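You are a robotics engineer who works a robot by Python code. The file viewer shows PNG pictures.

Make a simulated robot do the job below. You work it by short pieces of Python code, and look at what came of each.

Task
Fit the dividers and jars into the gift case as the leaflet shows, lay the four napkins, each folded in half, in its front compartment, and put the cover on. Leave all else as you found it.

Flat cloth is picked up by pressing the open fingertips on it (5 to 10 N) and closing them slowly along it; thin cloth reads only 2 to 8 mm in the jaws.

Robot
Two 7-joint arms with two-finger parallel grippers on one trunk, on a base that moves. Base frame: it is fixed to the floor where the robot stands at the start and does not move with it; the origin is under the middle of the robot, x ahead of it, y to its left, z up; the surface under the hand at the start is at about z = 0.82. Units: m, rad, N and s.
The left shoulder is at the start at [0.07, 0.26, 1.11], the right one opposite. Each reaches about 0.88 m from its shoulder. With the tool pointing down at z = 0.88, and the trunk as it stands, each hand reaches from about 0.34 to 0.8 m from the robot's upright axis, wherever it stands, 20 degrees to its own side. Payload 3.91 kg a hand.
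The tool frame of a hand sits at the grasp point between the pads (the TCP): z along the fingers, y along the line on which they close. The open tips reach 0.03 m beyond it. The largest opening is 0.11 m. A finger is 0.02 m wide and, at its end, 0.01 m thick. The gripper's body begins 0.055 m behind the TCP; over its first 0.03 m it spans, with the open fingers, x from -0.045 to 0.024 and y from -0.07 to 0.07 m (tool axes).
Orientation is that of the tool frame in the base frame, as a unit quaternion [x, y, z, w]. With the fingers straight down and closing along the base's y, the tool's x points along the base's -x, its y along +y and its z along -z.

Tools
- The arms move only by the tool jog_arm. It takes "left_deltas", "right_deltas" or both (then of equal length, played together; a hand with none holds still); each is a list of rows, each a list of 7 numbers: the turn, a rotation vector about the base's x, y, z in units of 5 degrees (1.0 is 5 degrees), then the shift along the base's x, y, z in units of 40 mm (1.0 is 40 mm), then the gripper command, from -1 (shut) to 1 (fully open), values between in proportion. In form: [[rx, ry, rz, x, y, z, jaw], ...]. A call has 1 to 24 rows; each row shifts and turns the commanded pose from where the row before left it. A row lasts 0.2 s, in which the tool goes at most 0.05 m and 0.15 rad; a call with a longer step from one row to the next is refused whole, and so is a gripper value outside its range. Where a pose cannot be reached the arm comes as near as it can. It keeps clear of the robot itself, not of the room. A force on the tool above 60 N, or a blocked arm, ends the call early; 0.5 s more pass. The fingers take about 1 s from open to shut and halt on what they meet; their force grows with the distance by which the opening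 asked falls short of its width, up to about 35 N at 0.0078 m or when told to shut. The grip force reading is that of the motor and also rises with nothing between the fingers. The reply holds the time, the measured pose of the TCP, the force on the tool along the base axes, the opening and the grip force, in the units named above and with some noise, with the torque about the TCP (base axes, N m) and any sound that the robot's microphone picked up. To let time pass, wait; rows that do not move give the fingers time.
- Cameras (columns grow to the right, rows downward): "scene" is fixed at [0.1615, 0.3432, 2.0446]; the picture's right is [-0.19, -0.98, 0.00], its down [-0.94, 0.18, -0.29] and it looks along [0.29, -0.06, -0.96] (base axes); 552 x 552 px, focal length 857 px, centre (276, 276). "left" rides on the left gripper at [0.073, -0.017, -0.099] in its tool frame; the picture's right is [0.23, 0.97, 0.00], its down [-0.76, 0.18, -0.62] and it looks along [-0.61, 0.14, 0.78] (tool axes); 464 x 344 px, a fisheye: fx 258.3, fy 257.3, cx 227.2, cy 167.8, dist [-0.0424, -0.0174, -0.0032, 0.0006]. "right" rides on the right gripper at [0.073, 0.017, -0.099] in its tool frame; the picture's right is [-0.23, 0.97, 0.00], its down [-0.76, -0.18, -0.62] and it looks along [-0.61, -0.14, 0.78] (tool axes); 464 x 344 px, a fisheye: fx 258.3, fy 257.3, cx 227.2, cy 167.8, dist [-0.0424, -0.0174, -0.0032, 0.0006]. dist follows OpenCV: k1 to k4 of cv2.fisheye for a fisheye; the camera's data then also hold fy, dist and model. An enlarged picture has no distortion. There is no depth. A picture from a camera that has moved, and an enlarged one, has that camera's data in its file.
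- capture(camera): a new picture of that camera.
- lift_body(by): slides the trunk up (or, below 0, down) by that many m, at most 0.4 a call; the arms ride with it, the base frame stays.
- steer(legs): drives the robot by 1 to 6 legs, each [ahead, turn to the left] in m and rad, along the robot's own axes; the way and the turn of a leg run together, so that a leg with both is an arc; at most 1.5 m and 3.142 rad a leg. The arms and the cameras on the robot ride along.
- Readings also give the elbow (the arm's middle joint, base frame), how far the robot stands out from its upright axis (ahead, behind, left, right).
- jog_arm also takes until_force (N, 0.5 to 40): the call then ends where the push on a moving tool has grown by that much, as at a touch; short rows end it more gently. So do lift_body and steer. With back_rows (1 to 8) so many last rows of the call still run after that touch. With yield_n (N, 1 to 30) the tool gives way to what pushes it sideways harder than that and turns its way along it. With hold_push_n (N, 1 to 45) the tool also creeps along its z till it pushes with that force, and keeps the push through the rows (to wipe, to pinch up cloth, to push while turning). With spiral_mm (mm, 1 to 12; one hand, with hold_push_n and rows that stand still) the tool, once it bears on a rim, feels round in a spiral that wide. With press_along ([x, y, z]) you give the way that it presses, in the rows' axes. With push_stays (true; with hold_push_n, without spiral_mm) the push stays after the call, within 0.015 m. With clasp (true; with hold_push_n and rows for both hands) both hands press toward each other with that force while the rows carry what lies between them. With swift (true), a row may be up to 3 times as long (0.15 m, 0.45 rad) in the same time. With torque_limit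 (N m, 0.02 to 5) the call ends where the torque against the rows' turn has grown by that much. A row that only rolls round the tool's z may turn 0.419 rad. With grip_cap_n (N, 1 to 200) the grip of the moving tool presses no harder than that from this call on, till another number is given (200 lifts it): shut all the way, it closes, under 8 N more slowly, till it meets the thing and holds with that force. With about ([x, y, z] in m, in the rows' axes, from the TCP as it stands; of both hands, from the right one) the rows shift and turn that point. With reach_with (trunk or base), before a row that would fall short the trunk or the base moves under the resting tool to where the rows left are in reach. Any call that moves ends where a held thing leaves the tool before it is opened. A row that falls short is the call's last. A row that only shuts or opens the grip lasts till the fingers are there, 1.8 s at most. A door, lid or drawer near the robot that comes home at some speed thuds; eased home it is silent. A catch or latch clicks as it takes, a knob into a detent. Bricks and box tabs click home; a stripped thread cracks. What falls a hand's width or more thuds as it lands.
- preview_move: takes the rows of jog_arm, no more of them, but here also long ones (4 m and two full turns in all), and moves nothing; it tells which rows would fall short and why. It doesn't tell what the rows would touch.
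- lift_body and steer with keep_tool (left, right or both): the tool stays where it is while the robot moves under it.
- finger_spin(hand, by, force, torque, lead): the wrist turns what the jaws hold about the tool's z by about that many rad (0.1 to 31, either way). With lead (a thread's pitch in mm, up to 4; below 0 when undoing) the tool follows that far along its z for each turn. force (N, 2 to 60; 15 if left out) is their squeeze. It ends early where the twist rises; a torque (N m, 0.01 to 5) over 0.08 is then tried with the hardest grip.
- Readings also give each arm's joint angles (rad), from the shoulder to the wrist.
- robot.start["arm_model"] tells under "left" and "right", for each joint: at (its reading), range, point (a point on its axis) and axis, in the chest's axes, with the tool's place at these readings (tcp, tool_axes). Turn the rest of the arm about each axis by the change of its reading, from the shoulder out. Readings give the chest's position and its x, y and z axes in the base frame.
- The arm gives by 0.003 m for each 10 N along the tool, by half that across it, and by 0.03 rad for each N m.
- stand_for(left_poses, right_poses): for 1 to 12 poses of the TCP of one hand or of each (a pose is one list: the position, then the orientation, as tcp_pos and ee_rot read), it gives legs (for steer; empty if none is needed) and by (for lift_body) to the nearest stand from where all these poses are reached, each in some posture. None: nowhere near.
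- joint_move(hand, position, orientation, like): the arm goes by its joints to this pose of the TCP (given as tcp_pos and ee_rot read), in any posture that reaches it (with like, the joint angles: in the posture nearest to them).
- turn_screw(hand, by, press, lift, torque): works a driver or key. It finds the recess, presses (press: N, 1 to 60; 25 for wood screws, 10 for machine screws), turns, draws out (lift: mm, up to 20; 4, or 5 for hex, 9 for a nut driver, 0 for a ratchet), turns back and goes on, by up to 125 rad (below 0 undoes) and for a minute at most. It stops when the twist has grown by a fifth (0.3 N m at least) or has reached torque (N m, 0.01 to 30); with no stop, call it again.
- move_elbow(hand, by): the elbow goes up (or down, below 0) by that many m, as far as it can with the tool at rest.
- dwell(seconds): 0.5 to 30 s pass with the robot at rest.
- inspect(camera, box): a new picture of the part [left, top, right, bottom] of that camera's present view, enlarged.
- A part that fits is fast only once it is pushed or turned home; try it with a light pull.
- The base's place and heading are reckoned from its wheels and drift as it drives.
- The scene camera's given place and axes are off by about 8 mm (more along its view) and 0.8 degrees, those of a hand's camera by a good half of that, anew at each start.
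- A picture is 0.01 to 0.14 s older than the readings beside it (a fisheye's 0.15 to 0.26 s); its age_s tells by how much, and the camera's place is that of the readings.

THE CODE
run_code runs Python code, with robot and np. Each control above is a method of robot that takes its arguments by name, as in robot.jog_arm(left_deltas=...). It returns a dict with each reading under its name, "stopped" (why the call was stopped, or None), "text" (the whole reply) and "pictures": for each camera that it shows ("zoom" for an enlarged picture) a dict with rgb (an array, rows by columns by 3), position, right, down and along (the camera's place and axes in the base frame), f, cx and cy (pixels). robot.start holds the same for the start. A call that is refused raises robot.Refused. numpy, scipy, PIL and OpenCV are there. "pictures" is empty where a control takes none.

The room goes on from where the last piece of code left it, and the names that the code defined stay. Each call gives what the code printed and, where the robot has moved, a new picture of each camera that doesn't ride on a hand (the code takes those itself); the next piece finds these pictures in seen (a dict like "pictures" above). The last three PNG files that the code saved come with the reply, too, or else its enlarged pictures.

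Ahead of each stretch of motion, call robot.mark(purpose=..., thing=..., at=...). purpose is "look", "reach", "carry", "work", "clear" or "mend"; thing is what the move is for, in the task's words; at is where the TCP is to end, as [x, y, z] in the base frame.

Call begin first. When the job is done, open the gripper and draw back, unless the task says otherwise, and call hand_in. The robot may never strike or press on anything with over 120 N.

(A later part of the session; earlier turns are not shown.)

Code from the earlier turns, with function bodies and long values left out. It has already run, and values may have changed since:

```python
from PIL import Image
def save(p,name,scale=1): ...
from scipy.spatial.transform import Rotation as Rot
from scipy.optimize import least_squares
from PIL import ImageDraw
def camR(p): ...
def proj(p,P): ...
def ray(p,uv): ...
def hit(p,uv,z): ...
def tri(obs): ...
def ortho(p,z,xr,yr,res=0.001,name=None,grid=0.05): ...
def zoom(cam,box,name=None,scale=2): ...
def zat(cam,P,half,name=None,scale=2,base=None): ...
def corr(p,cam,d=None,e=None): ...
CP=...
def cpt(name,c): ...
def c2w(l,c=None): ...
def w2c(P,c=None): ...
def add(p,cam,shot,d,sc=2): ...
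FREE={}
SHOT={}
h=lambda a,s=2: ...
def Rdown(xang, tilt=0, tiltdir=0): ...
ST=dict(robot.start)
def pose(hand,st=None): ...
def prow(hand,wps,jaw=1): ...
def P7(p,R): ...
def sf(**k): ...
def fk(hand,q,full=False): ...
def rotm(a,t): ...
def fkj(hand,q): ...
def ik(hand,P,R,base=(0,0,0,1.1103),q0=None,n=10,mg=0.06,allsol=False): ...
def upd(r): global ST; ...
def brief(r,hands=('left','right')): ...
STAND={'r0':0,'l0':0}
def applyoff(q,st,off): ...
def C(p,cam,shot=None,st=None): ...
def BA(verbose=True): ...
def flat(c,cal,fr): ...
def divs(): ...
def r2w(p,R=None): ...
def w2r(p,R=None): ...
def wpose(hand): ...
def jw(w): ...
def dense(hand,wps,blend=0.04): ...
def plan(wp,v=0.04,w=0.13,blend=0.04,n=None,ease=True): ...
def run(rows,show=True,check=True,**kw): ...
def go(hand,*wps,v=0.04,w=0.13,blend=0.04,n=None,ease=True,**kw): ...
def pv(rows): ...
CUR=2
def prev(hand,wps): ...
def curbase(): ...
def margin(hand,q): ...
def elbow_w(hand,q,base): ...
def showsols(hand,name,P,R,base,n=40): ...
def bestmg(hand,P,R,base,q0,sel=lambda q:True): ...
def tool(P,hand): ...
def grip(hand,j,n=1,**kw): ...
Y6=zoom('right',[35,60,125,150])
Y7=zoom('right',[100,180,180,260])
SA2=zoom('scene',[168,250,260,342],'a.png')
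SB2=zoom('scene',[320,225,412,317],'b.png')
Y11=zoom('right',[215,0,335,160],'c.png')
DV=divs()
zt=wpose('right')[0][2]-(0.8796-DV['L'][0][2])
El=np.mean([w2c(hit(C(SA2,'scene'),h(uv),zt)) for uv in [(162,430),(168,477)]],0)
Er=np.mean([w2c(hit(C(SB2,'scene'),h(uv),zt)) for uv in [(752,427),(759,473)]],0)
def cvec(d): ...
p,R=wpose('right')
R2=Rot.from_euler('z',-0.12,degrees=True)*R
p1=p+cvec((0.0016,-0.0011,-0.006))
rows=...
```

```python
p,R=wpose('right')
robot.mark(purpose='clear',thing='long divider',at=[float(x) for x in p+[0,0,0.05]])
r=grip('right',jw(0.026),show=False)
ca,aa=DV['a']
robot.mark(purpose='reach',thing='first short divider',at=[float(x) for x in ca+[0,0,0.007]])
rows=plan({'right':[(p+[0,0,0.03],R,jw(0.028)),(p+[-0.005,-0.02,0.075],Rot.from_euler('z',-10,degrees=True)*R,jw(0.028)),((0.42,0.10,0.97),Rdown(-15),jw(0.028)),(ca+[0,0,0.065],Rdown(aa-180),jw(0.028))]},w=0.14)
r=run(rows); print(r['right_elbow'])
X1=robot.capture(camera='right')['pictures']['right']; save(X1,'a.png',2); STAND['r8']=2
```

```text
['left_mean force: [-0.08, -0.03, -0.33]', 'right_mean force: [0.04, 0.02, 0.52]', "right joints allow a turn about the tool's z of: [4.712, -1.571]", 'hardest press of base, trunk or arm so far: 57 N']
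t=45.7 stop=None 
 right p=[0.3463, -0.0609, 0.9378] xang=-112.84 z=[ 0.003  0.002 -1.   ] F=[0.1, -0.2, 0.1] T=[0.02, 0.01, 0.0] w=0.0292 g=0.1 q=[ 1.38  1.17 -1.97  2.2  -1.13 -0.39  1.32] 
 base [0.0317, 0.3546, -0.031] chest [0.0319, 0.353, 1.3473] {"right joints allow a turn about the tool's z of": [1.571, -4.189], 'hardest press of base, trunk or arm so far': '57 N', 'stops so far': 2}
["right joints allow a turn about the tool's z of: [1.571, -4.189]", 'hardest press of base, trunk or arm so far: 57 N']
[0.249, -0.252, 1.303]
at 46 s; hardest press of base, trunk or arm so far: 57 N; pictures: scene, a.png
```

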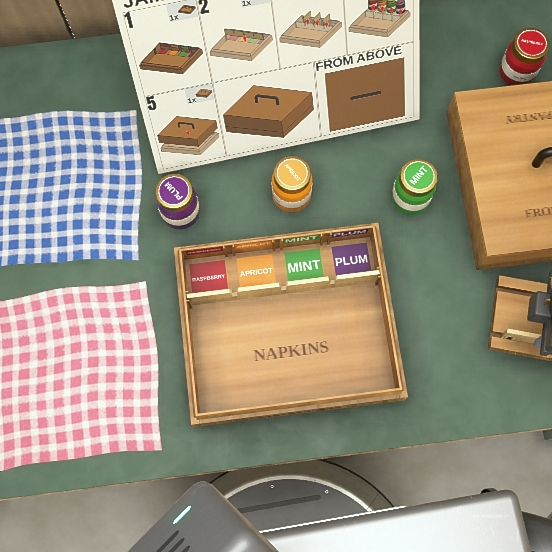

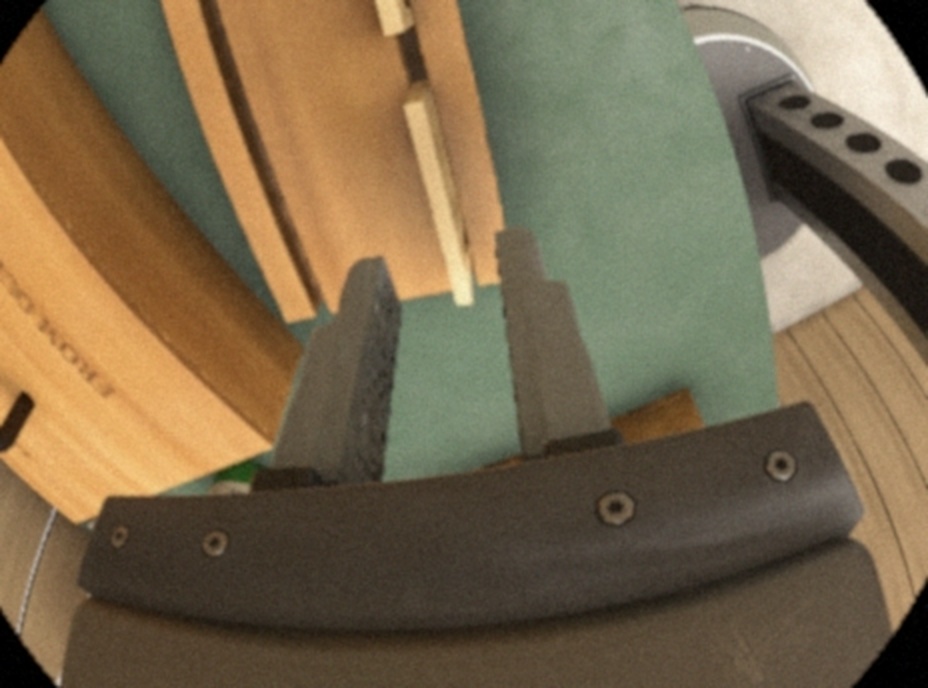

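```python
from scipy.ndimage import map_coordinates, gaussian_filter
def refine_edge(img,A,B,rng=10,inside=None,chan=None):
    d=(B-A)/np.linalg.norm(B-A); n=np.array([-d[1],d[0]])
    if inside is not None and (inside-A)@n>0: n=-n
    ts=np.linspace(.15,.85,15); ss=np.arange(-rng,rng+.01,.25); pts_=[]
    for t in ts:
        P=A+(B-A)*t+ss[:,None]*n-0.5
        v=map_coordinates(img,[P[:,1],P[:,0]],order=1,mode='nearest'); g=-np.gradient(v); i=g.argmax()
        lo,hi=max(0,i-6),min(len(ss),i+7); wgt=np.clip(g[lo:hi],0,None)**2; pts_.append((t,(ss[lo:hi]*wgt).sum()/max(wgt.sum(),1e-9)))
    pts_=np.array(pts_); f=least_squares(lambda k:k[0]+k[1]*(pts_[:,0]-.5)-pts_[:,1],[np.median(pts_[:,1]),0],loss='cauchy',f_scale=.4).x
    if np.linalg.norm(B-A)<50: f[1]=0; f[0]=np.median(pts_[:,1])
    return A+n*(f[0]-f[1]/2),B+n*(f[0]+f[1]/2)
def refine_quad(p,uv,rng=10,feat=None,name=None):
    rgb=np.asarray(p['rgb'],float); img=gaussian_filter(rgb.sum(2) if feat is None else feat(rgb),1.0); uv=np.array(uv,float)
    for rg in (rng,4):
        E=[refine_edge(img,uv[i],uv[(i+1)%4],rg,uv.mean(0)) for i in range(4)]; new=[]
        for i in range(4):
            (a,b),(c,d)=E[i-1],E[i]; t=np.linalg.solve(np.c_[b-a,c-d],c-a)[0]; new.append(a+(b-a)*t)
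        uv=np.array(new)
    if name: draw(p,name,uv)
    return uv
def draw(p,name,uv,sc=2,col=(255,0,0)):
    I=Image.fromarray(np.asarray(p['rgb']).astype(np.uint8)); I=I.resize((int(I.width*sc),int(I.height*sc)),Image.LANCZOS); d=ImageDraw.Draw(I)
    for u,v in np.array(uv).reshape(-1,2)*sc: d.ellipse([u-3,v-3,u+3,v+3],outline=col)
    I.save(name)
def zoom_on(cam,Ps,base,pad=8):
    uv=proj(C(base,cam),np.array(Ps)); lo,hi=uv.min(0)-pad,uv.max(0)+pad; H,W=base['rgb'].shape[:2]
    return zoom(cam,[int(max(0,lo[0])),int(max(0,lo[1])),int(min(W,hi[0])),int(min(H,hi[1]))])
def meas_div(n,shot,base,name='a.png'):
    STAND[shot]=CUR; ks=['d%s_%s'%(n,k) for k in ('fl','bl','br','fr')]; Ps=[FREE[k] for k in ks]
    z=zoom_on('right',Ps,base); uv0=proj(C(z,'right'),np.array(Ps)); uv=refine_quad(z,uv0,8,name=name); print('shift px',(uv-uv0).round(1).tolist())
    return z,dict(zip(ks,uv))
z,o=meas_div('a','r8',X1)
```

```text
shift px [[1.1, -7.4], [-12.4, -4.8], [-4.2, 9.9], [13.4, 4.4]]
at 46 s; hardest press of base, trunk or arm so far: 57 N; pictures: a.png
```

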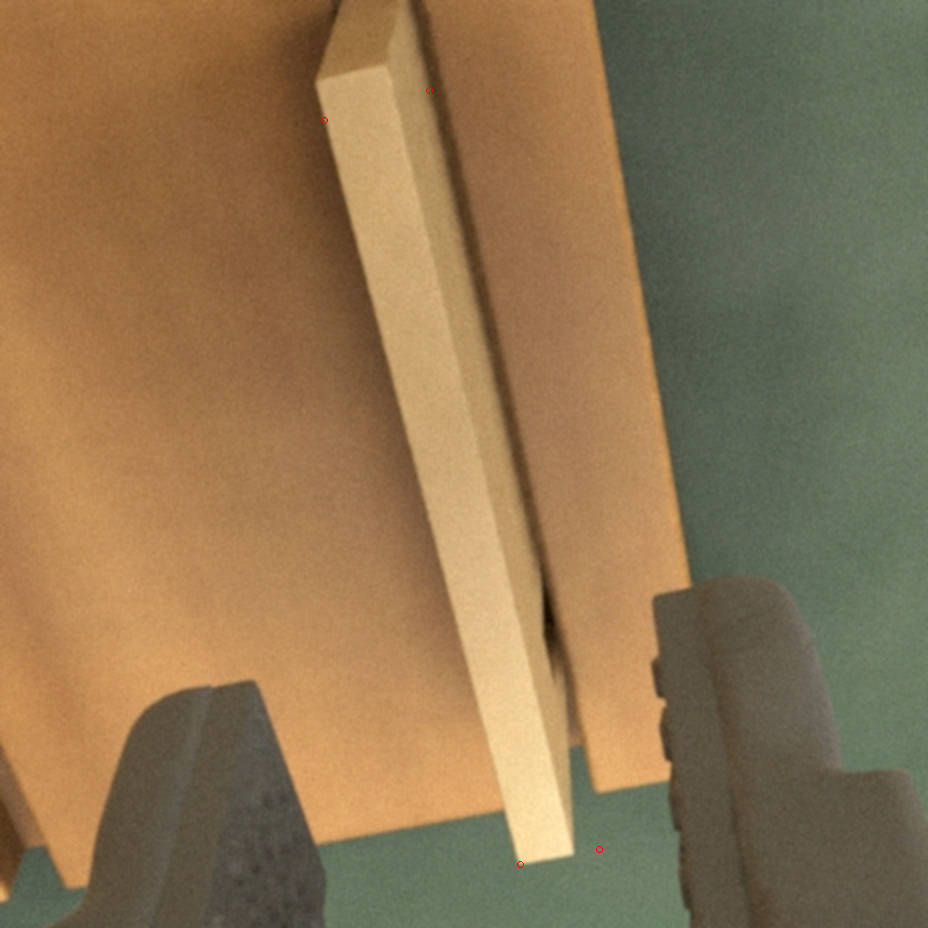

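```python
add(z,'right','r8',dict(da_br=(316,80),da_fr=(386,65),da_bl=(520,864),da_fl=(574,853)))
BA(); DV=divs()
def quadpos(z,shot,uvs,zt):
    X=np.array([hit(C(z,'right',shot),h(uv),zt) for uv in uvs]); d=X[2:].mean(0)-X[:2].mean(0)
    print('centre',X.mean(0).round(4),'len',np.linalg.norm(d).round(4),'ang',np.degrees(np.arctan2(d[1],d[0])).round(2)); return X.mean(0),np.degrees(np.arctan2(d[1],d[0]))
quadpos(z,None,[(316,80),(386,65),(520,864),(574,853)],DV['a'][0][2]); print(SHOT['r8'].round(4),wpose('right')[0])
```

```text
{'cx': (0.4414, 0.0008), 'cy': (0.2838, 0.0007), 'yaw': (-0.0692, 0.0017), 'zf': (0.829, 0.0028), 'W': (0.1411, 0.0002), 'D': (0.1191, 0.0002), 'Ht': (0.0432, 0.0002), 'Hs': (0.0271, 0.0002), 't': (0.0119, 0.0001), 'lu': (0.0249, 0.0), 'lv': (0.0269, 0.0), 'lc': (0.0861, 0.0001), 'pitch': (0.072, 0.0001), 'su': (0.0502, 0.0001), 'rg': (0.0069, 0.0001), 'rd': (0.0038, 0.0001), 'z0': (-0.0057, 0.0008)}
scene [-0.0134 -0.0074  0.0067 -0.002  -0.0064 -0.0149] sd [0.002  0.0015 0.0017 0.002  0.0026 0.0029]
left [ 0.0081 -0.0048 -0.0115  0.0013  0.003  -0.0008] sd [0.0022 0.0015 0.0016 0.001  0.0019 0.0023]
right [ 0.0051  0.0042 -0.0013  0.0017 -0.0021  0.0049] sd [0.0011 0.0012 0.0013 0.0004 0.0017 0.0022]
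off {0: array([0., 0., 0.]), 1: array([ 0.0002, -0.0003,  0.0006]), 2: array([-0.0027,  0.0054,  0.0077])}
rms 0.57 [('r0', 'A_bl', array([-2.4, -0.6])), ('l4', 'P_bl', array([2.1, 0.2])), ('l4', 'A_fl', array([-2.6, -0.5]))]
L [ 0.3743 -0.1743  0.8725] len 0.2802 ang 67.96 th 0.0057
a [ 0.3475 -0.0539  0.8724] len 0.0792 ang 67.53 th 0.0057
b [ 0.3086 -0.1496  0.8725] len 0.0793 ang 67.9 th 0.0059
c [ 0.2699 -0.2454  0.8725] len 0.0795 ang 67.91 th 0.0057
centre [ 0.3477 -0.0544  0.8724] len 0.0789 ang 67.06
[ 0.0001  0.0018 -0.0024  0.0001  0.0002 -0.    ] [ 0.34678608 -0.05309015  0.9378    ]
at 46 s; hardest press of base, trunk or arm so far: 57 N; pictures: none, as the robot has not moved
```

```python
print('last put tcp in case',w2c(r2w([0.4945,0.2725,0.8796])).round(4))
yawc=np.degrees(CP['yaw'])
def pick_short(c,ang):
    g=np.array([c[0],c[1],0.880]); Rg=Rdown(ang-180)
    r=go('right',(g+[0,0,0.03],Rg,jw(0.026)),(g,Rg,jw(0.024)),v=0.025,show=False)
    if r is None or r['stopped']: print('STOP'); return None
    r=grip('right',-1); return wpose('right')
def carry_short(G,v,ang):
    tgt=c2w((0.0785,v,0.043+0.010+0.043+0.007))
    Rg=Rdown(ang-180); Rp=Rdown(yawc)
    rows=plan({'right':[(G[0]+[0,0,0.03],Rg),(G[0]+[0.003,0.01,0.075],Rot.from_euler('z',4,degrees=True)*Rg),(tgt+[-0.01,-0.04,0.025],Rp),(tgt,Rp)]},blend=0.03,w=0.14)
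    r=run(rows); print('in case',w2c(wpose('right')[0]).round(4),r['right_elbow']); return r
G=pick_short((0.3476,-0.0541),67.7)
if G is not None and 0.003<ST['right_grip_width']<0.008:
    robot.mark(purpose='carry',thing='first short divider',at=[float(x) for x in c2w((0.0785,0.072,0.05))])
    r=carry_short(G,0.072,67.7)
    X2=robot.capture(camera='right')['pictures']['right']; save(X2,'a.png',2)
    SA4=zoom('scene',[190,222,282,314],'b.png')
```

```text
last put tcp in case [0.0511 0.0012 0.0506]
["right joints allow a turn about the tool's z of: [1.745, -4.189]", 'hardest press of base, trunk or arm so far: 57 N']
t=47.8 stop=None 
 right p=[0.3468, -0.0609, 0.8801] xang=-112.33 z=[ 0.002 -0.006 -1.   ] F=[0.0, -0.2, 0.2] T=[0.02, -0.03, -0.01] w=0.0048 g=34.8 q=[ 1.26  1.1  -2.03  2.06 -0.96 -0.46  1.2 ] 
 base [0.0317, 0.3546, -0.031] chest [0.0319, 0.353, 1.3476] {'left_mean force': [0.06, -0.01, -0.12], 'right_mean force': [0.02, -0.04, 0.21], "right joints allow a turn about the tool's z of": [1.745, -4.189], 'hardest press of base, trunk or arm so far': '57 N', 'stops so far': 2}
['left_mean force: [0.06, -0.01, -0.12]', 'right_mean force: [0.02, -0.04, 0.21]', "right joints allow a turn about the tool's z of: [1.745, -4.189]", 'hardest press of base, trunk or arm so far: 57 N']
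t=51.9 stop=None 
 right p=[0.5277, 0.34, 0.9322] xang=-4.36 z=[ 0.004 -0.002 -1.   ] F=[-0.1, -0.1, 0.0] T=[0.01, -0.01, 0.0] w=0.0048 g=34.9 q=[ 1.45 -0.08 -1.97  1.34 -1.17 -0.04 -0.09] 
 base [0.0317, 0.3546, -0.031] chest [0.0318, 0.3531, 1.3488] {"right joints allow a turn about the tool's z of": [3.142, -3.142], 'hardest press of base, trunk or arm so far': '57 N', 'stops so far': 2}
["right joints allow a turn about the tool's z of: [3.142, -3.142]", 'hardest press of base, trunk or arm so far: 57 N']
in case [0.079  0.071  0.1032] [0.465, 0.135, 1.292]
at 52 s; hardest press of base, trunk or arm so far: 57 N; pictures: scene, a.png, b.png
```

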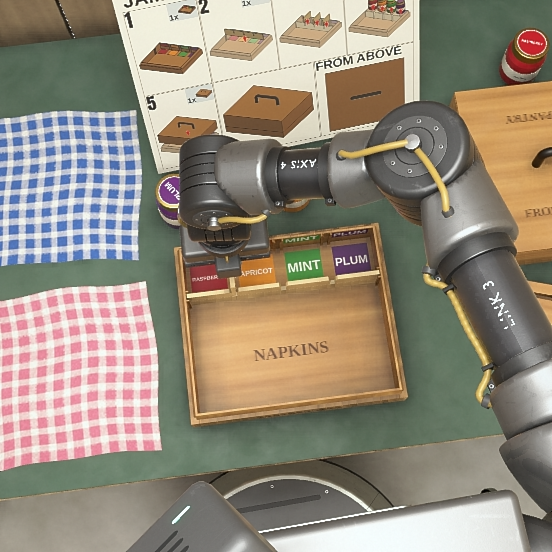

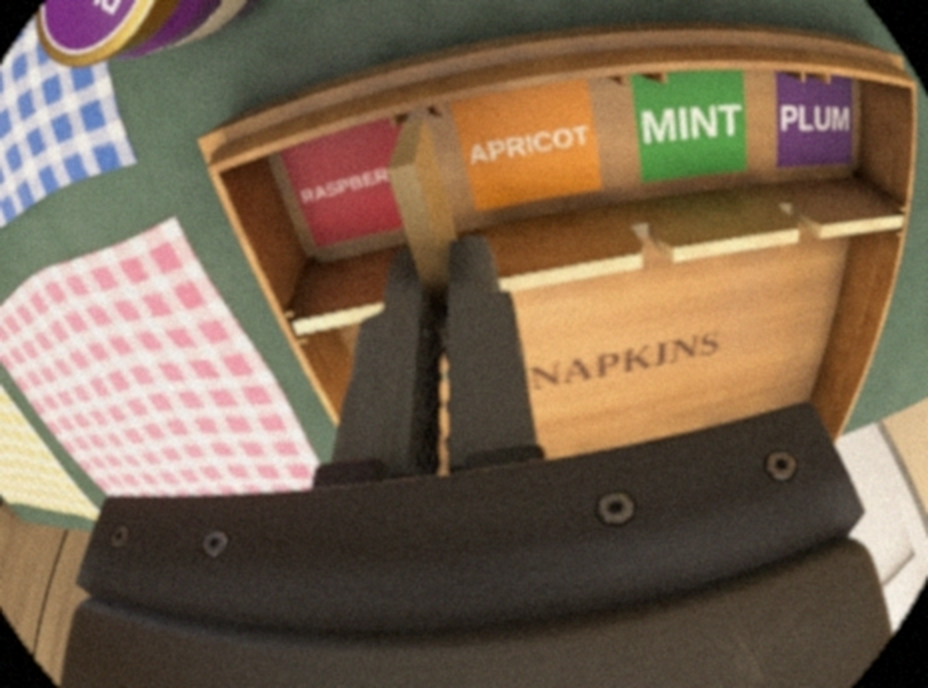

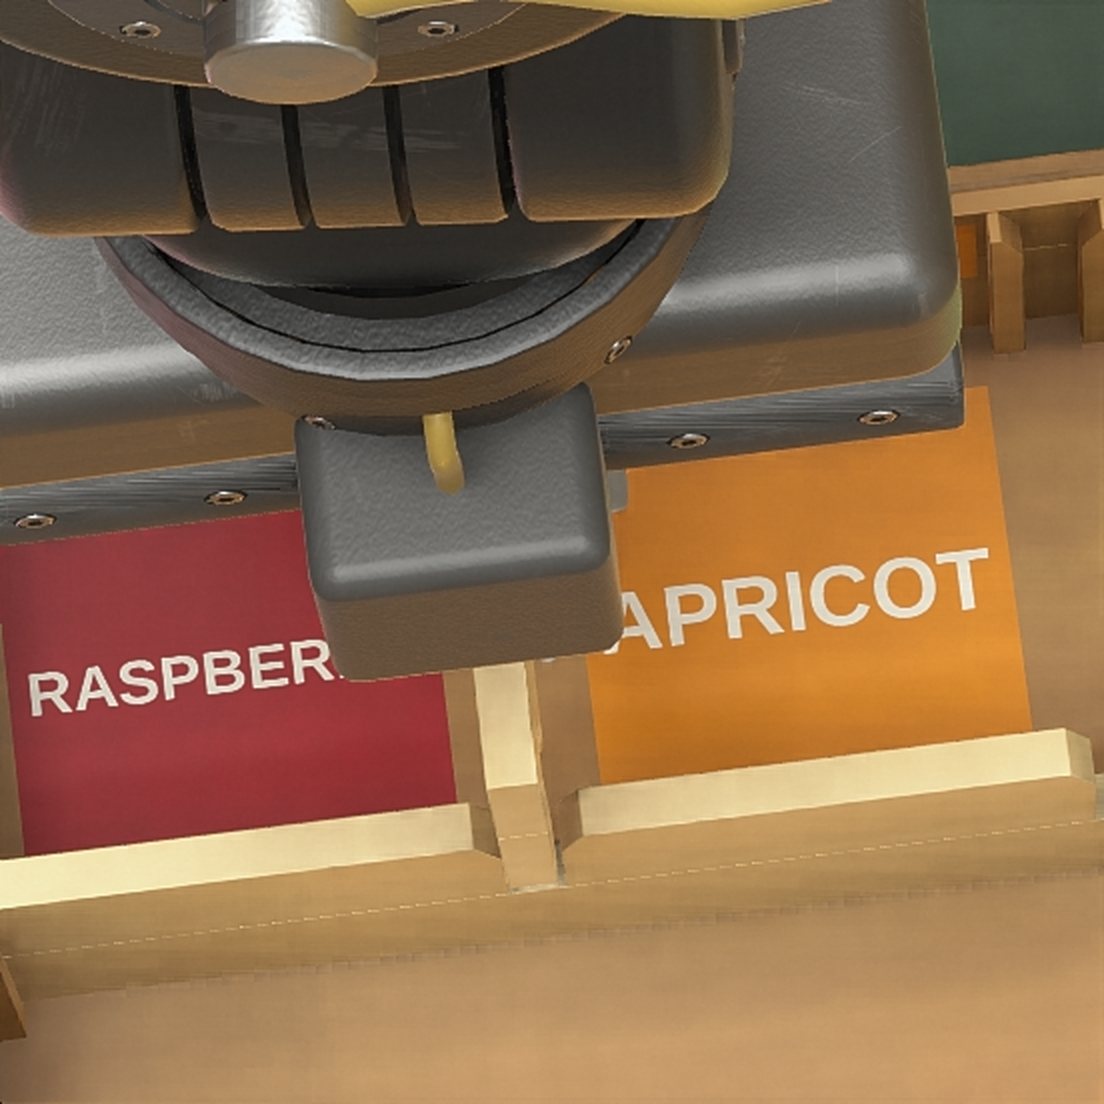

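```python
STAND['r9']=2
X3=zoom('right',[175,30,255,110],'a.png'); X4=zoom('right',[230,20,390,140],'b.png'); X5=zoom('right',[90,50,190,180],'c.png')
```

```text
at 52 s; hardest press of base, trunk or arm so far: 57 N; pictures: a.png, b.png, c.png
```

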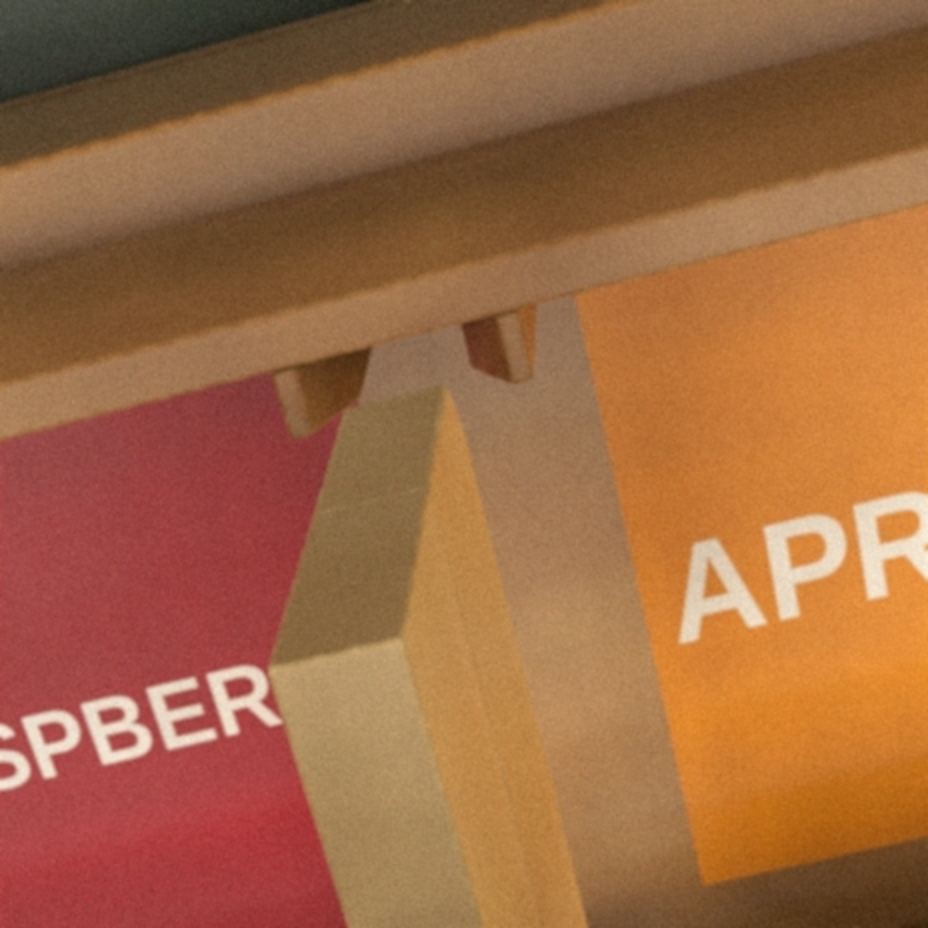

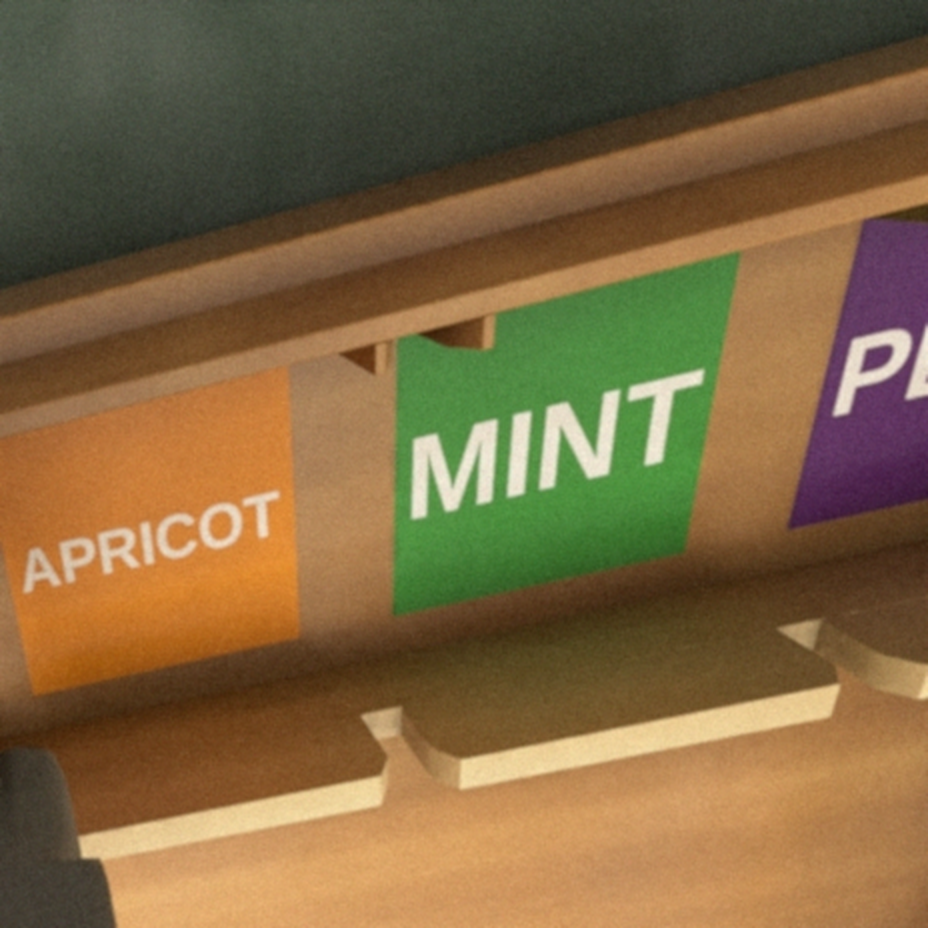

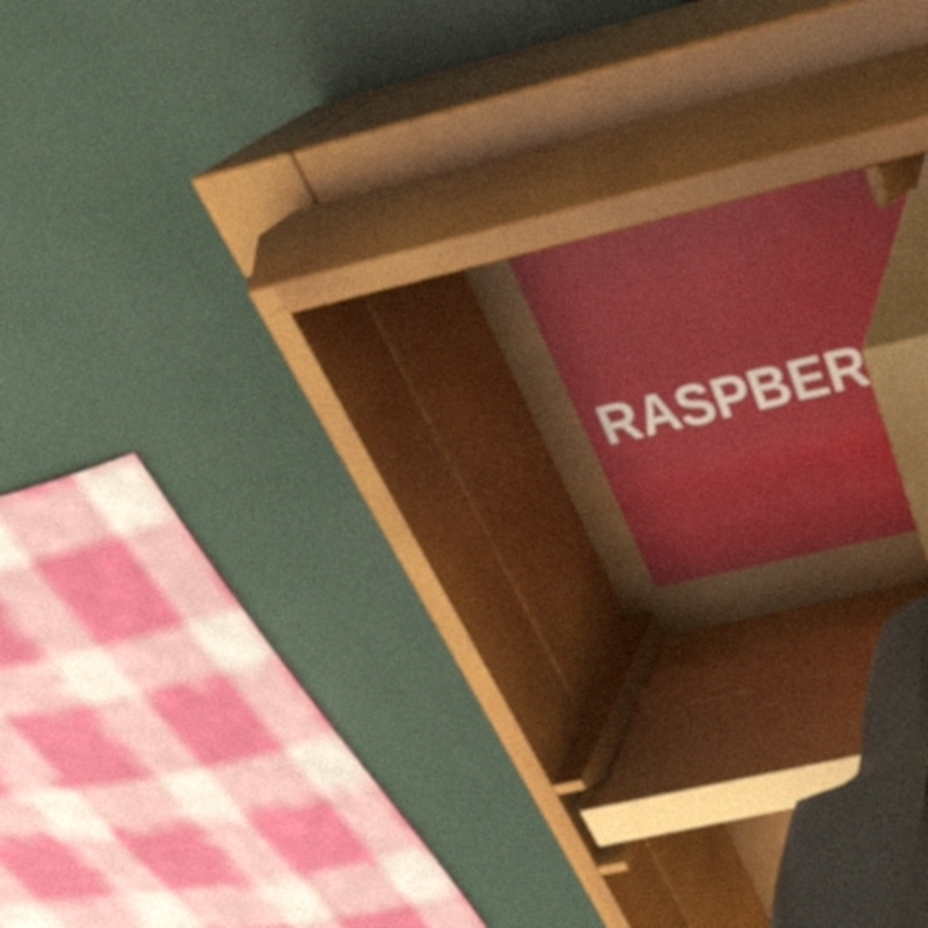

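```python
add(X3,'right','r9',dict(A_fl=(706,886)))
add(X4,'right','r9',dict(A_fr=(299,637),M_fl=(392,615),M_fr=(685,549),P_fl=(788,529)))
add(X5,'right','r9',dict(O_bl=(192,181),T_bl=(293,314),R_fl=(656,587),S_bl=(584,786),S_fl=(626,866)))
BA(); DV=divs(); print(SHOT['r9'].round(4))
zt=wpose('right')[0][2]-(0.8801-DV['a'][0][2])
cc=lambda p,cam,shot,uvs,z: np.mean([w2c(hit(C(p,cam,shot),h(uv),z)) for uv in uvs],0).round(4)
print('back top',cc(X3,'right','r9',[(270,667),(401,637)],zt),'back bottom(chamfer?)',cc(X3,'right','r9',[(347,408),(443,387)],zt-0.040))
print('front top',cc(SA4,'scene',None,[(486,789),(538,783)],zt),'front bottom',cc(SA4,'scene',None,[(512,892),(559,884)],zt-0.043))
print('long div centre line',cc(X4,'right','r9',[(461,759),(459,789),(838,684),(831,716)],CP['zf']+0.043),cc(SA4,'scene',None,[(470,803),(473,848),(579,788),(583,834)],CP['zf']+0.043))
print(w2c(wpose('right')[0]).round(4))
```

```text
{'cx': (0.4414, 0.0007), 'cy': (0.2835, 0.0006), 'yaw': (-0.0694, 0.0016), 'zf': (0.8291, 0.0028), 'W': (0.1411, 0.0002), 'D': (0.1191, 0.0001), 'Ht': (0.0434, 0.0002), 'Hs': (0.0273, 0.0002), 't': (0.0119, 0.0001), 'lu': (0.0249, 0.0), 'lv': (0.0269, 0.0), 'lc': (0.0862, 0.0001), 'pitch': (0.072, 0.0001), 'su': (0.0501, 0.0001), 'rg': (0.0069, 0.0001), 'rd': (0.0038, 0.0001), 'z0': (-0.0054, 0.0008)}
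scene [-0.0121 -0.008   0.0069 -0.001  -0.005  -0.0151] sd [0.0019 0.0015 0.0015 0.0019 0.0025 0.0028]
left [ 0.0065 -0.0046 -0.0112  0.001   0.0026 -0.0013] sd [0.0021 0.0015 0.0016 0.0008 0.0019 0.0023]
right [ 0.0045  0.0045 -0.0005  0.0015 -0.0023  0.0047] sd [0.0011 0.0011 0.0012 0.0003 0.0017 0.0022]
off {0: array([0., 0., 0.]), 1: array([ 0.0003, -0.0004,  0.0005]), 2: array([-0.0025,  0.0053,  0.007 ])}
rms 0.58 [('s', 'B_fr', array([ 1.9, -0.8])), ('r0', 'A_bl', array([-2.5, -0.7])), ('l4', 'P_bl', array([2.1, 0.2])), ('l4', 'A_fl', array([-2.5, -0.5])), ('r8', 'da_bl', array([ 1.9, -0.3]))]
L [ 0.3741 -0.1745  0.8726] len 0.2801 ang 67.91 th 0.0057
a [ 0.3474 -0.0541  0.8725] len 0.0792 ang 67.5 th 0.0057
b [ 0.3085 -0.1497  0.8727] len 0.0793 ang 67.83 th 0.0059
c [ 0.2697 -0.2455  0.8726] len 0.0794 ang 67.86 th 0.0057
[-0.0005 -0.0001  0.0042 -0.     -0.0002 -0.0001]
back top [0.1184 0.0716 0.0955] back bottom(chamfer?) [0.1186 0.0713 0.0555]
front top [0.0397 0.0715 0.0955] front bottom [0.0391 0.0713 0.0525]
long div centre line [ 0.0498 -0.0364  0.043 ] [0.0504 0.0717 0.043 ]
[0.0792 0.0709 0.1031]
at 52 s; hardest press of base, trunk or arm so far: 57 N; pictures: none, as the robot has not moved
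```

```python
def lower(du,dv,dyaw=0,depth=0.0565,f=7):
    p,R=wpose('right'); R2=Rot.from_euler('z',dyaw,degrees=True)*R; p1=p+cvec((du,dv,-0.005))
    r=go('right',(p1,R2),(p1+[0,0,0.005-depth],R2),v=0.008,blend=0.002,until_force=f)
    print('in case',w2c(wpose('right')[0]).round(4)); return r
r=lower(-0.0005,0.0005)
SA5=zoom('scene',[190,222,282,314],'b.png',1.5)
```

```text
t=55.0 stop=stopped in row 9 (right hand): the force on the tool changed by as much as was asked; the commanded pose now lies on the row's line, as far along as the tool got 
 right p=[0.5278, 0.341, 0.8799] xang=-4.47 z=[ 0.004 -0.002 -1.   ] F=[0.3, 0.4, 0.3] T=[-0.04, -0.03, 0.01] w=0.0048 g=35.1 q=[ 1.35 -0.11 -2.02  1.22 -1.1  -0.06 -0.17] 
 base [0.0317, 0.3546, -0.031] chest [0.0322, 0.3534, 1.3487] {"right joints allow a turn about the tool's z of": [3.316, -3.142], 'hardest press of base, trunk or arm so far': '57 N', 'stops so far': 2, 'stopped in row 9 (right hand)': "the force on the tool changed by as much as was asked; the commanded pose now lies on the row's line, as far along as the tool got"}
["right joints allow a turn about the tool's z of: [3.316, -3.142]", 'hardest press of base, trunk or arm so far: 57 N', "stopped in row 9 (right hand): the force on the tool changed by as much as was asked; the commanded pose now lies on the row's line, as far along as the tool got"]
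in case [0.0792 0.0719 0.0508]
at 55 s; hardest press of base, trunk or arm so far: 57 N; pictures: scene, b.png
```

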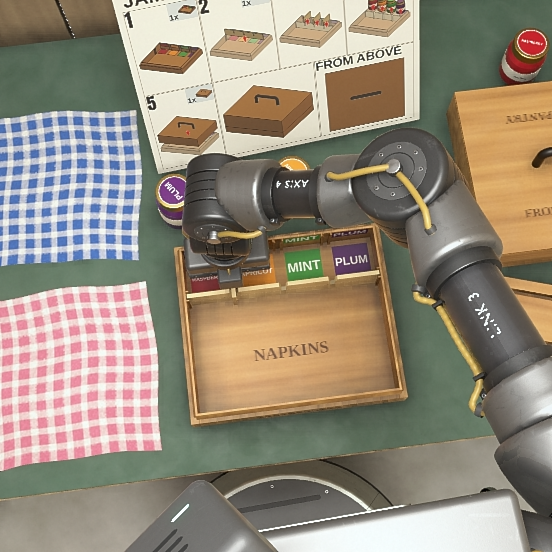

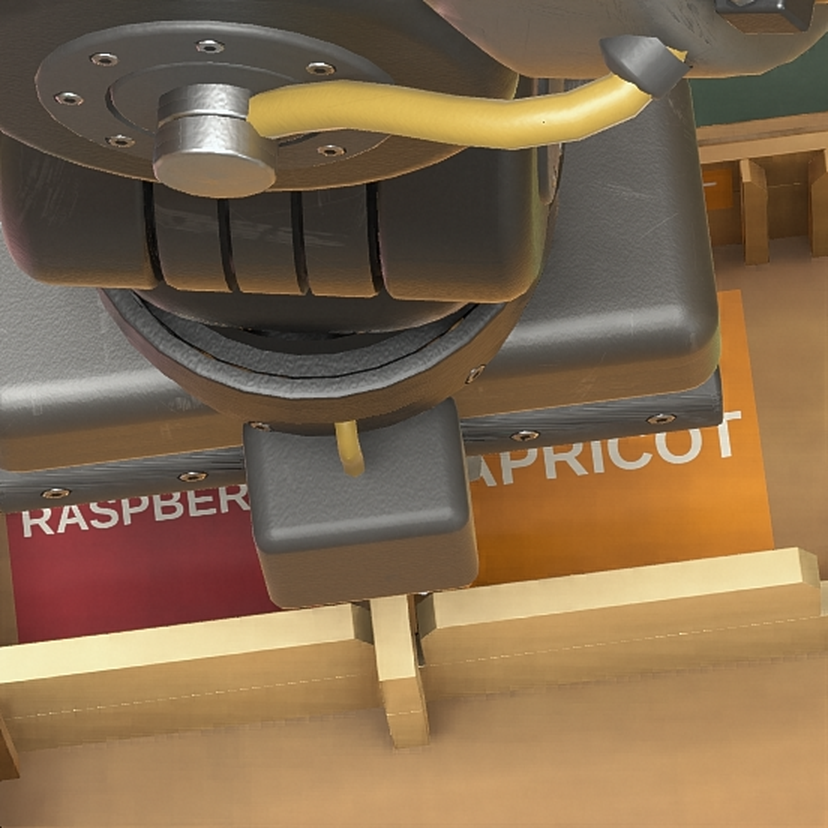

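```python
yawc=np.degrees(CP['yaw'])
def next_short(n,v,prevname,name):
    p,R=wpose('right')
    robot.mark(purpose='clear',thing=prevname,at=[float(x) for x in p+[0,0,0.05]])
    grip('right',jw(0.024),show=False)
    c,a=DV[n]; a=67.87; g=np.array([c[0],c[1],0.880]); Rg=Rdown(a-180)
    robot.mark(purpose='reach',thing=name,at=[float(x) for x in g])
    rows=plan({'right':[(p+[0,0,0.03],R,jw(0.026)),(p+[-0.005,-0.02,0.075],Rot.from_euler('z',-6,degrees=True)*R,jw(0.026)),(g+[0.005,0.02,0.075],Rg,jw(0.026)),(g+[0,0,0.045],Rg,jw(0.026))]},w=0.14,blend=0.025)
    r=run(rows,show=False)
    if r is None or r['stopped']: return
    print(r['right_elbow'])
    G=pick_short(c,a)
    if G is None or not 0.003<ST['right_grip_width']<0.008: return
    robot.mark(purpose='carry',thing=name,at=[float(x) for x in c2w((0.0785,v,0.05))])
    return carry_short(G,v,a)
r=next_short('b',0.0,'first short divider','second short divider')
X6=zoom('right',[175,30,255,110],'a.png')
SA6=zoom('scene',[236,216,328,308],'b.png')
```

```text
['left_mean force: [0.19, -0.02, -0.02]', 'right_mean force: [-0.06, 0.16, 0.33]', "right joints allow a turn about the tool's z of: [3.316, -3.142]", 'hardest press of base, trunk or arm so far: 57 N']
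["right joints allow a turn about the tool's z of: [2.094, -3.84]", 'hardest press of base, trunk or arm so far: 57 N']
[0.156, -0.283, 1.318]
["right joints allow a turn about the tool's z of: [2.094, -3.84]", 'hardest press of base, trunk or arm so far: 57 N']
t=61.6 stop=None 
 right p=[0.3074, -0.157, 0.8804] xang=-112.18 z=[-0.001  0.002 -1.   ] F=[-0.2, -0.2, 0.1] T=[0.02, -0.03, 0.0] w=0.0048 g=35.3 q=[ 1.23  1.36 -2.03  1.96 -0.83 -0.34  0.84] 
 base [0.0317, 0.3546, -0.031] chest [0.0318, 0.353, 1.3488] {'left_mean force': [-0.2, 0.1, 0.04], 'right_mean force': [0.01, 0.01, 0.13], "right joints allow a turn about the tool's z of": [2.094, -3.84], 'hardest press of base, trunk or arm so far': '57 N', 'stops so far': 2}
['left_mean force: [-0.2, 0.1, 0.04]', 'right_mean force: [0.01, 0.01, 0.13]', "right joints allow a turn about the tool's z of: [2.094, -3.84]", 'hardest press of base, trunk or arm so far: 57 N']
t=65.7 stop=None 
 right p=[0.5211, 0.2694, 0.9325] xang=-4.70 z=[-0.004  0.006 -1.   ] F=[-0.2, 0.4, -0.2] T=[-0.06, -0.04, 0.0] w=0.0048 g=35.5 q=[ 1.45  0.12 -1.95  1.53 -1.17 -0.1  -0.11] 
 base [0.0317, 0.3547, -0.031] chest [0.0317, 0.3529, 1.3482] {"right joints allow a turn about the tool's z of": [3.142, -3.142], 'hardest press of base, trunk or arm so far': '57 N', 'stops so far': 2}
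["right joints allow a turn about the tool's z of: [3.142, -3.142]", 'hardest press of base, trunk or arm so far: 57 N']
in case [0.078  0.     0.1034] [0.467, 0.061, 1.292]
at 66 s; hardest press of base, trunk or arm so far: 57 N; pictures: scene, a.png, b.png
```

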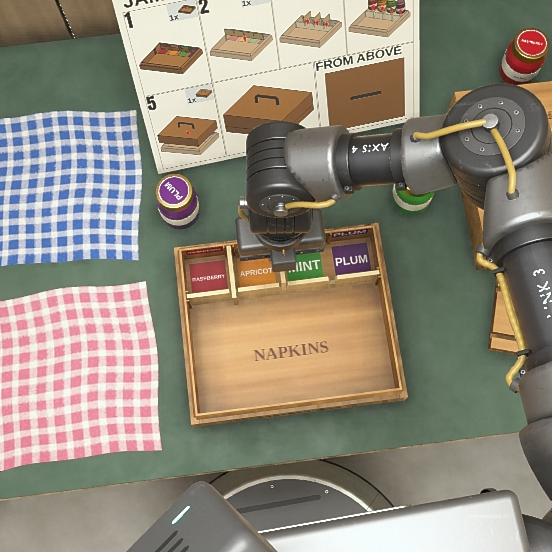

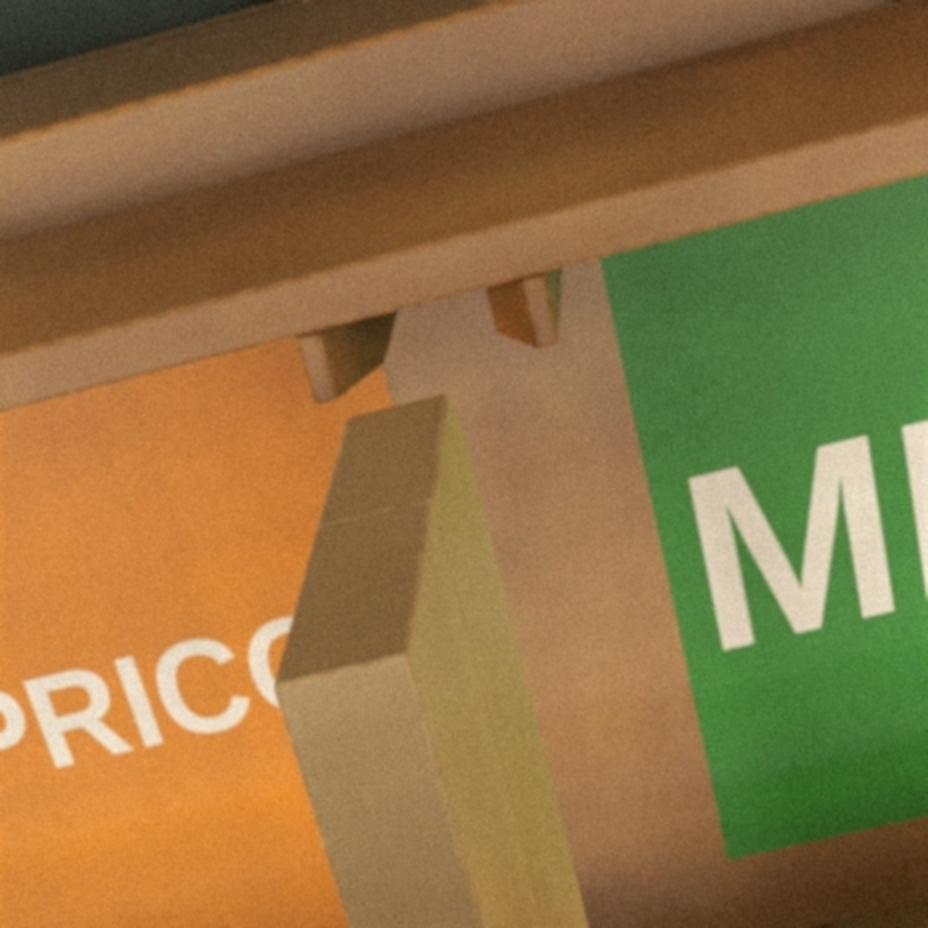

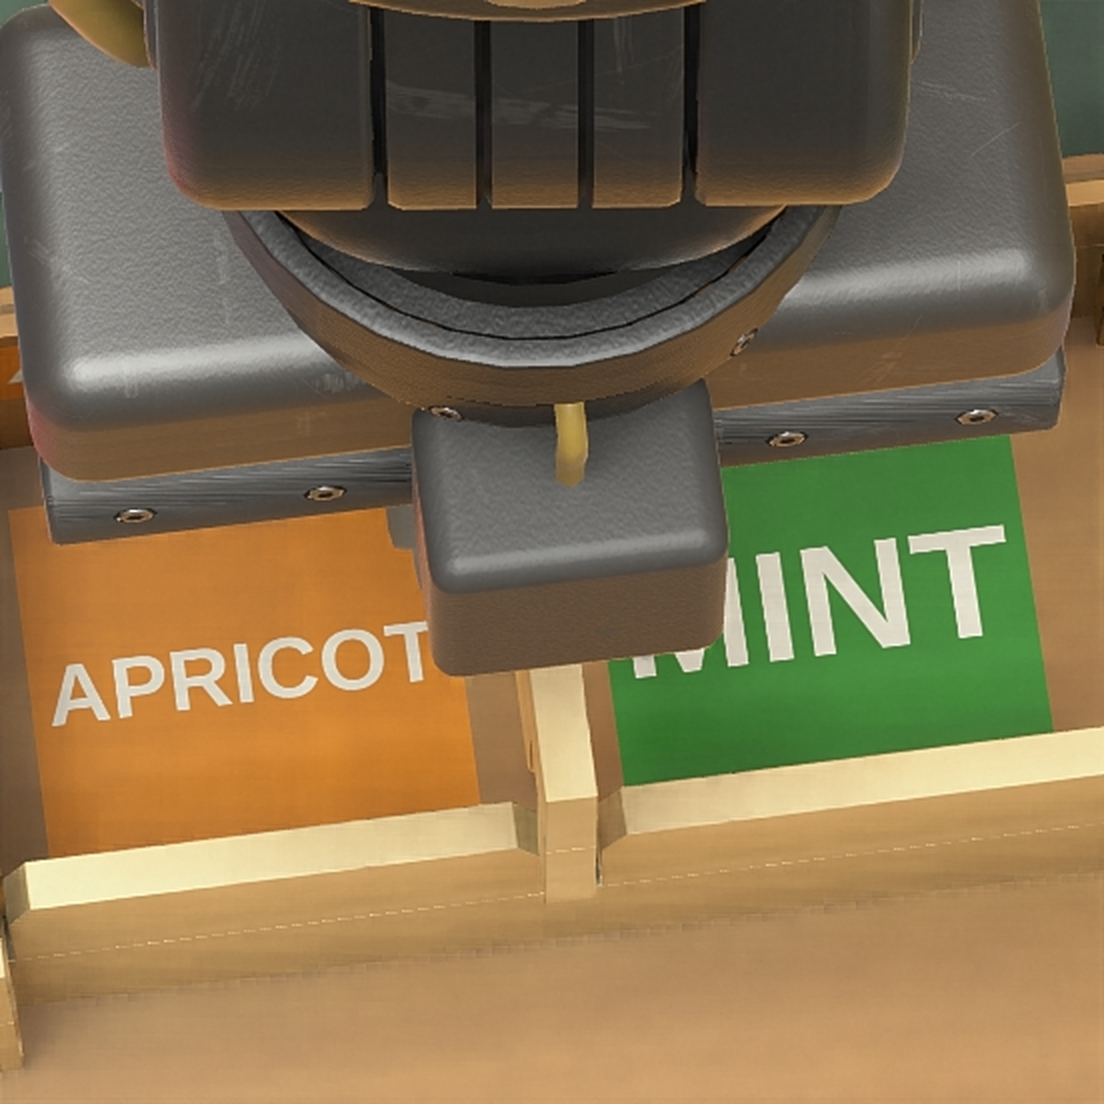

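```python
def short_off(zh,zs,back,backb,ribs,front,frontb,zg):
    zt=wpose('right')[0][2]-(zg-DV['a'][0][2])
    print('back top',cc(zh,'right',None,back,zt),'back low',cc(zh,'right',None,backb,zt-0.040),'rib tips',cc(zh,'right',None,ribs,CP['zf']+0.0432))
    print('front top',cc(zs,'scene',None,front,zt),'front bottom',cc(zs,'scene',None,frontb,zt-0.043))
short_off(X6,SA6,[(277,683),(408,652)],[(348,418),(445,394)],[(324,400),(546,346)],[(546,802),(597,795)],[(546,903),(595,897)],0.8804)
print('prev rib tips',cc(X3,'right','r9',[(300,436),(520,380)],CP['zf']+0.0432))
```

```text
back top [0.1163 0.0007 0.0955] back low [0.1166 0.0009 0.0555] rib tips [ 0.115  -0.0002  0.0432]
front top [0.0378 0.0011 0.0955] front bottom [0.0375 0.0013 0.0525]
prev rib tips [0.1151 0.0722 0.0432]
at 66 s; hardest press of base, trunk or arm so far: 57 N; pictures: none, as the robot has not moved
```

```python
r=lower(0.0014,-0.001)
if wpose('right')[0][2]<0.8812:
    r=next_short('c',-0.072,'second short divider','third short divider')
    X7=zoom('right',[175,30,255,110],'a.png')
    SA7=zoom('scene',[284,210,376,302],'b.png')
```

```text
t=68.7 stop=stopped in row 9 (right hand): the force on the tool changed by as much as was asked; the commanded pose now lies on the row's line, as far along as the tool got 
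 right p=[0.5227, 0.2686, 0.8804] xang=-4.70 z=[-0.004  0.006 -1.   ] F=[0.2, 0.0, 0.6] T=[0.02, -0.02, 0.0] w=0.0048 g=35.3 q=[ 1.36  0.1  -2.    1.41 -1.1  -0.14 -0.2 ] 
 base [0.0317, 0.3547, -0.031] chest [0.032, 0.3533, 1.3481] {"right joints allow a turn about the tool's z of": [3.316, -3.142], 'hardest press of base, trunk or arm so far': '57 N', 'stops so far': 2, 'stopped in row 9 (right hand)': "the force on the tool changed by as much as was asked; the commanded pose now lies on the row's line, as far along as the tool got"}
["right joints allow a turn about the tool's z of: [3.316, -3.142]", 'hardest press of base, trunk or arm so far: 57 N', "stopped in row 9 (right hand): the force on the tool changed by as much as was asked; the commanded pose now lies on the row's line, as far along as the tool got"]
in case [ 0.0796 -0.0007  0.0513]
['left_mean force: [-0.08, 0.09, -0.29]', 'right_mean force: [-0.17, 0.04, 0.34]', "right joints allow a turn about the tool's z of: [3.316, -3.142]", 'hardest press of base, trunk or arm so far: 57 N']
["right joints allow a turn about the tool's z of: [2.443, -3.491]", 'hardest press of base, trunk or arm so far: 57 N']
[0.0871, -0.289, 1.334]
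["right joints allow a turn about the tool's z of: [2.443, -3.491]", 'hardest press of base, trunk or arm so far: 57 N']
t=75.6 stop=None 
 right p=[0.2683, -0.2516, 0.8793] xang=-112.43 z=[ 0.001 -0.002 -1.   ] F=[0.0, -0.1, 0.2] T=[0.01, -0.01, 0.0] w=0.0051 g=34.7 q=[ 1.18  1.53 -2.03  1.79 -0.74 -0.18  0.54] 
 base [0.0317, 0.3547, -0.031] chest [0.0318, 0.3529, 1.3484] {'left_mean force': [0.09, -0.1, -0.01], 'right_mean force': [-0.06, -0.02, 0.2], "right joints allow a turn about the tool's z of": [2.443, -3.491], 'hardest press of base, trunk or arm so far': '57 N', 'stops so far': 2}
['left_mean force: [0.09, -0.1, -0.01]', 'right_mean force: [-0.06, -0.02, 0.2]', "right joints allow a turn about the tool's z of: [2.443, -3.491]", 'hardest press of base, trunk or arm so far: 57 N']
t=79.7 stop=None 
 right p=[0.5164, 0.1982, 0.932] xang=-4.36 z=[-0.004  0.002 -1.   ] F=[-0.3, 0.0, -0.2] T=[0.0, -0.05, 0.0] w=0.0051 g=34.8 q=[ 1.44  0.31 -1.91  1.65 -1.2  -0.16 -0.2 ] 
 base [0.0317, 0.3547, -0.031] chest [0.0319, 0.353, 1.3467] {"right joints allow a turn about the tool's z of": [3.142, -2.967], 'hardest press of base, trunk or arm so far': '57 N', 'stops so far': 2}
["right joints allow a turn about the tool's z of: [3.142, -2.967]", 'hardest press of base, trunk or arm so far: 57 N']
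in case [ 0.0787 -0.0713  0.1029] [0.454, -0.009, 1.286]
at 80 s; hardest press of base, trunk or arm so far: 57 N; pictures: scene, a.png, b.png
```

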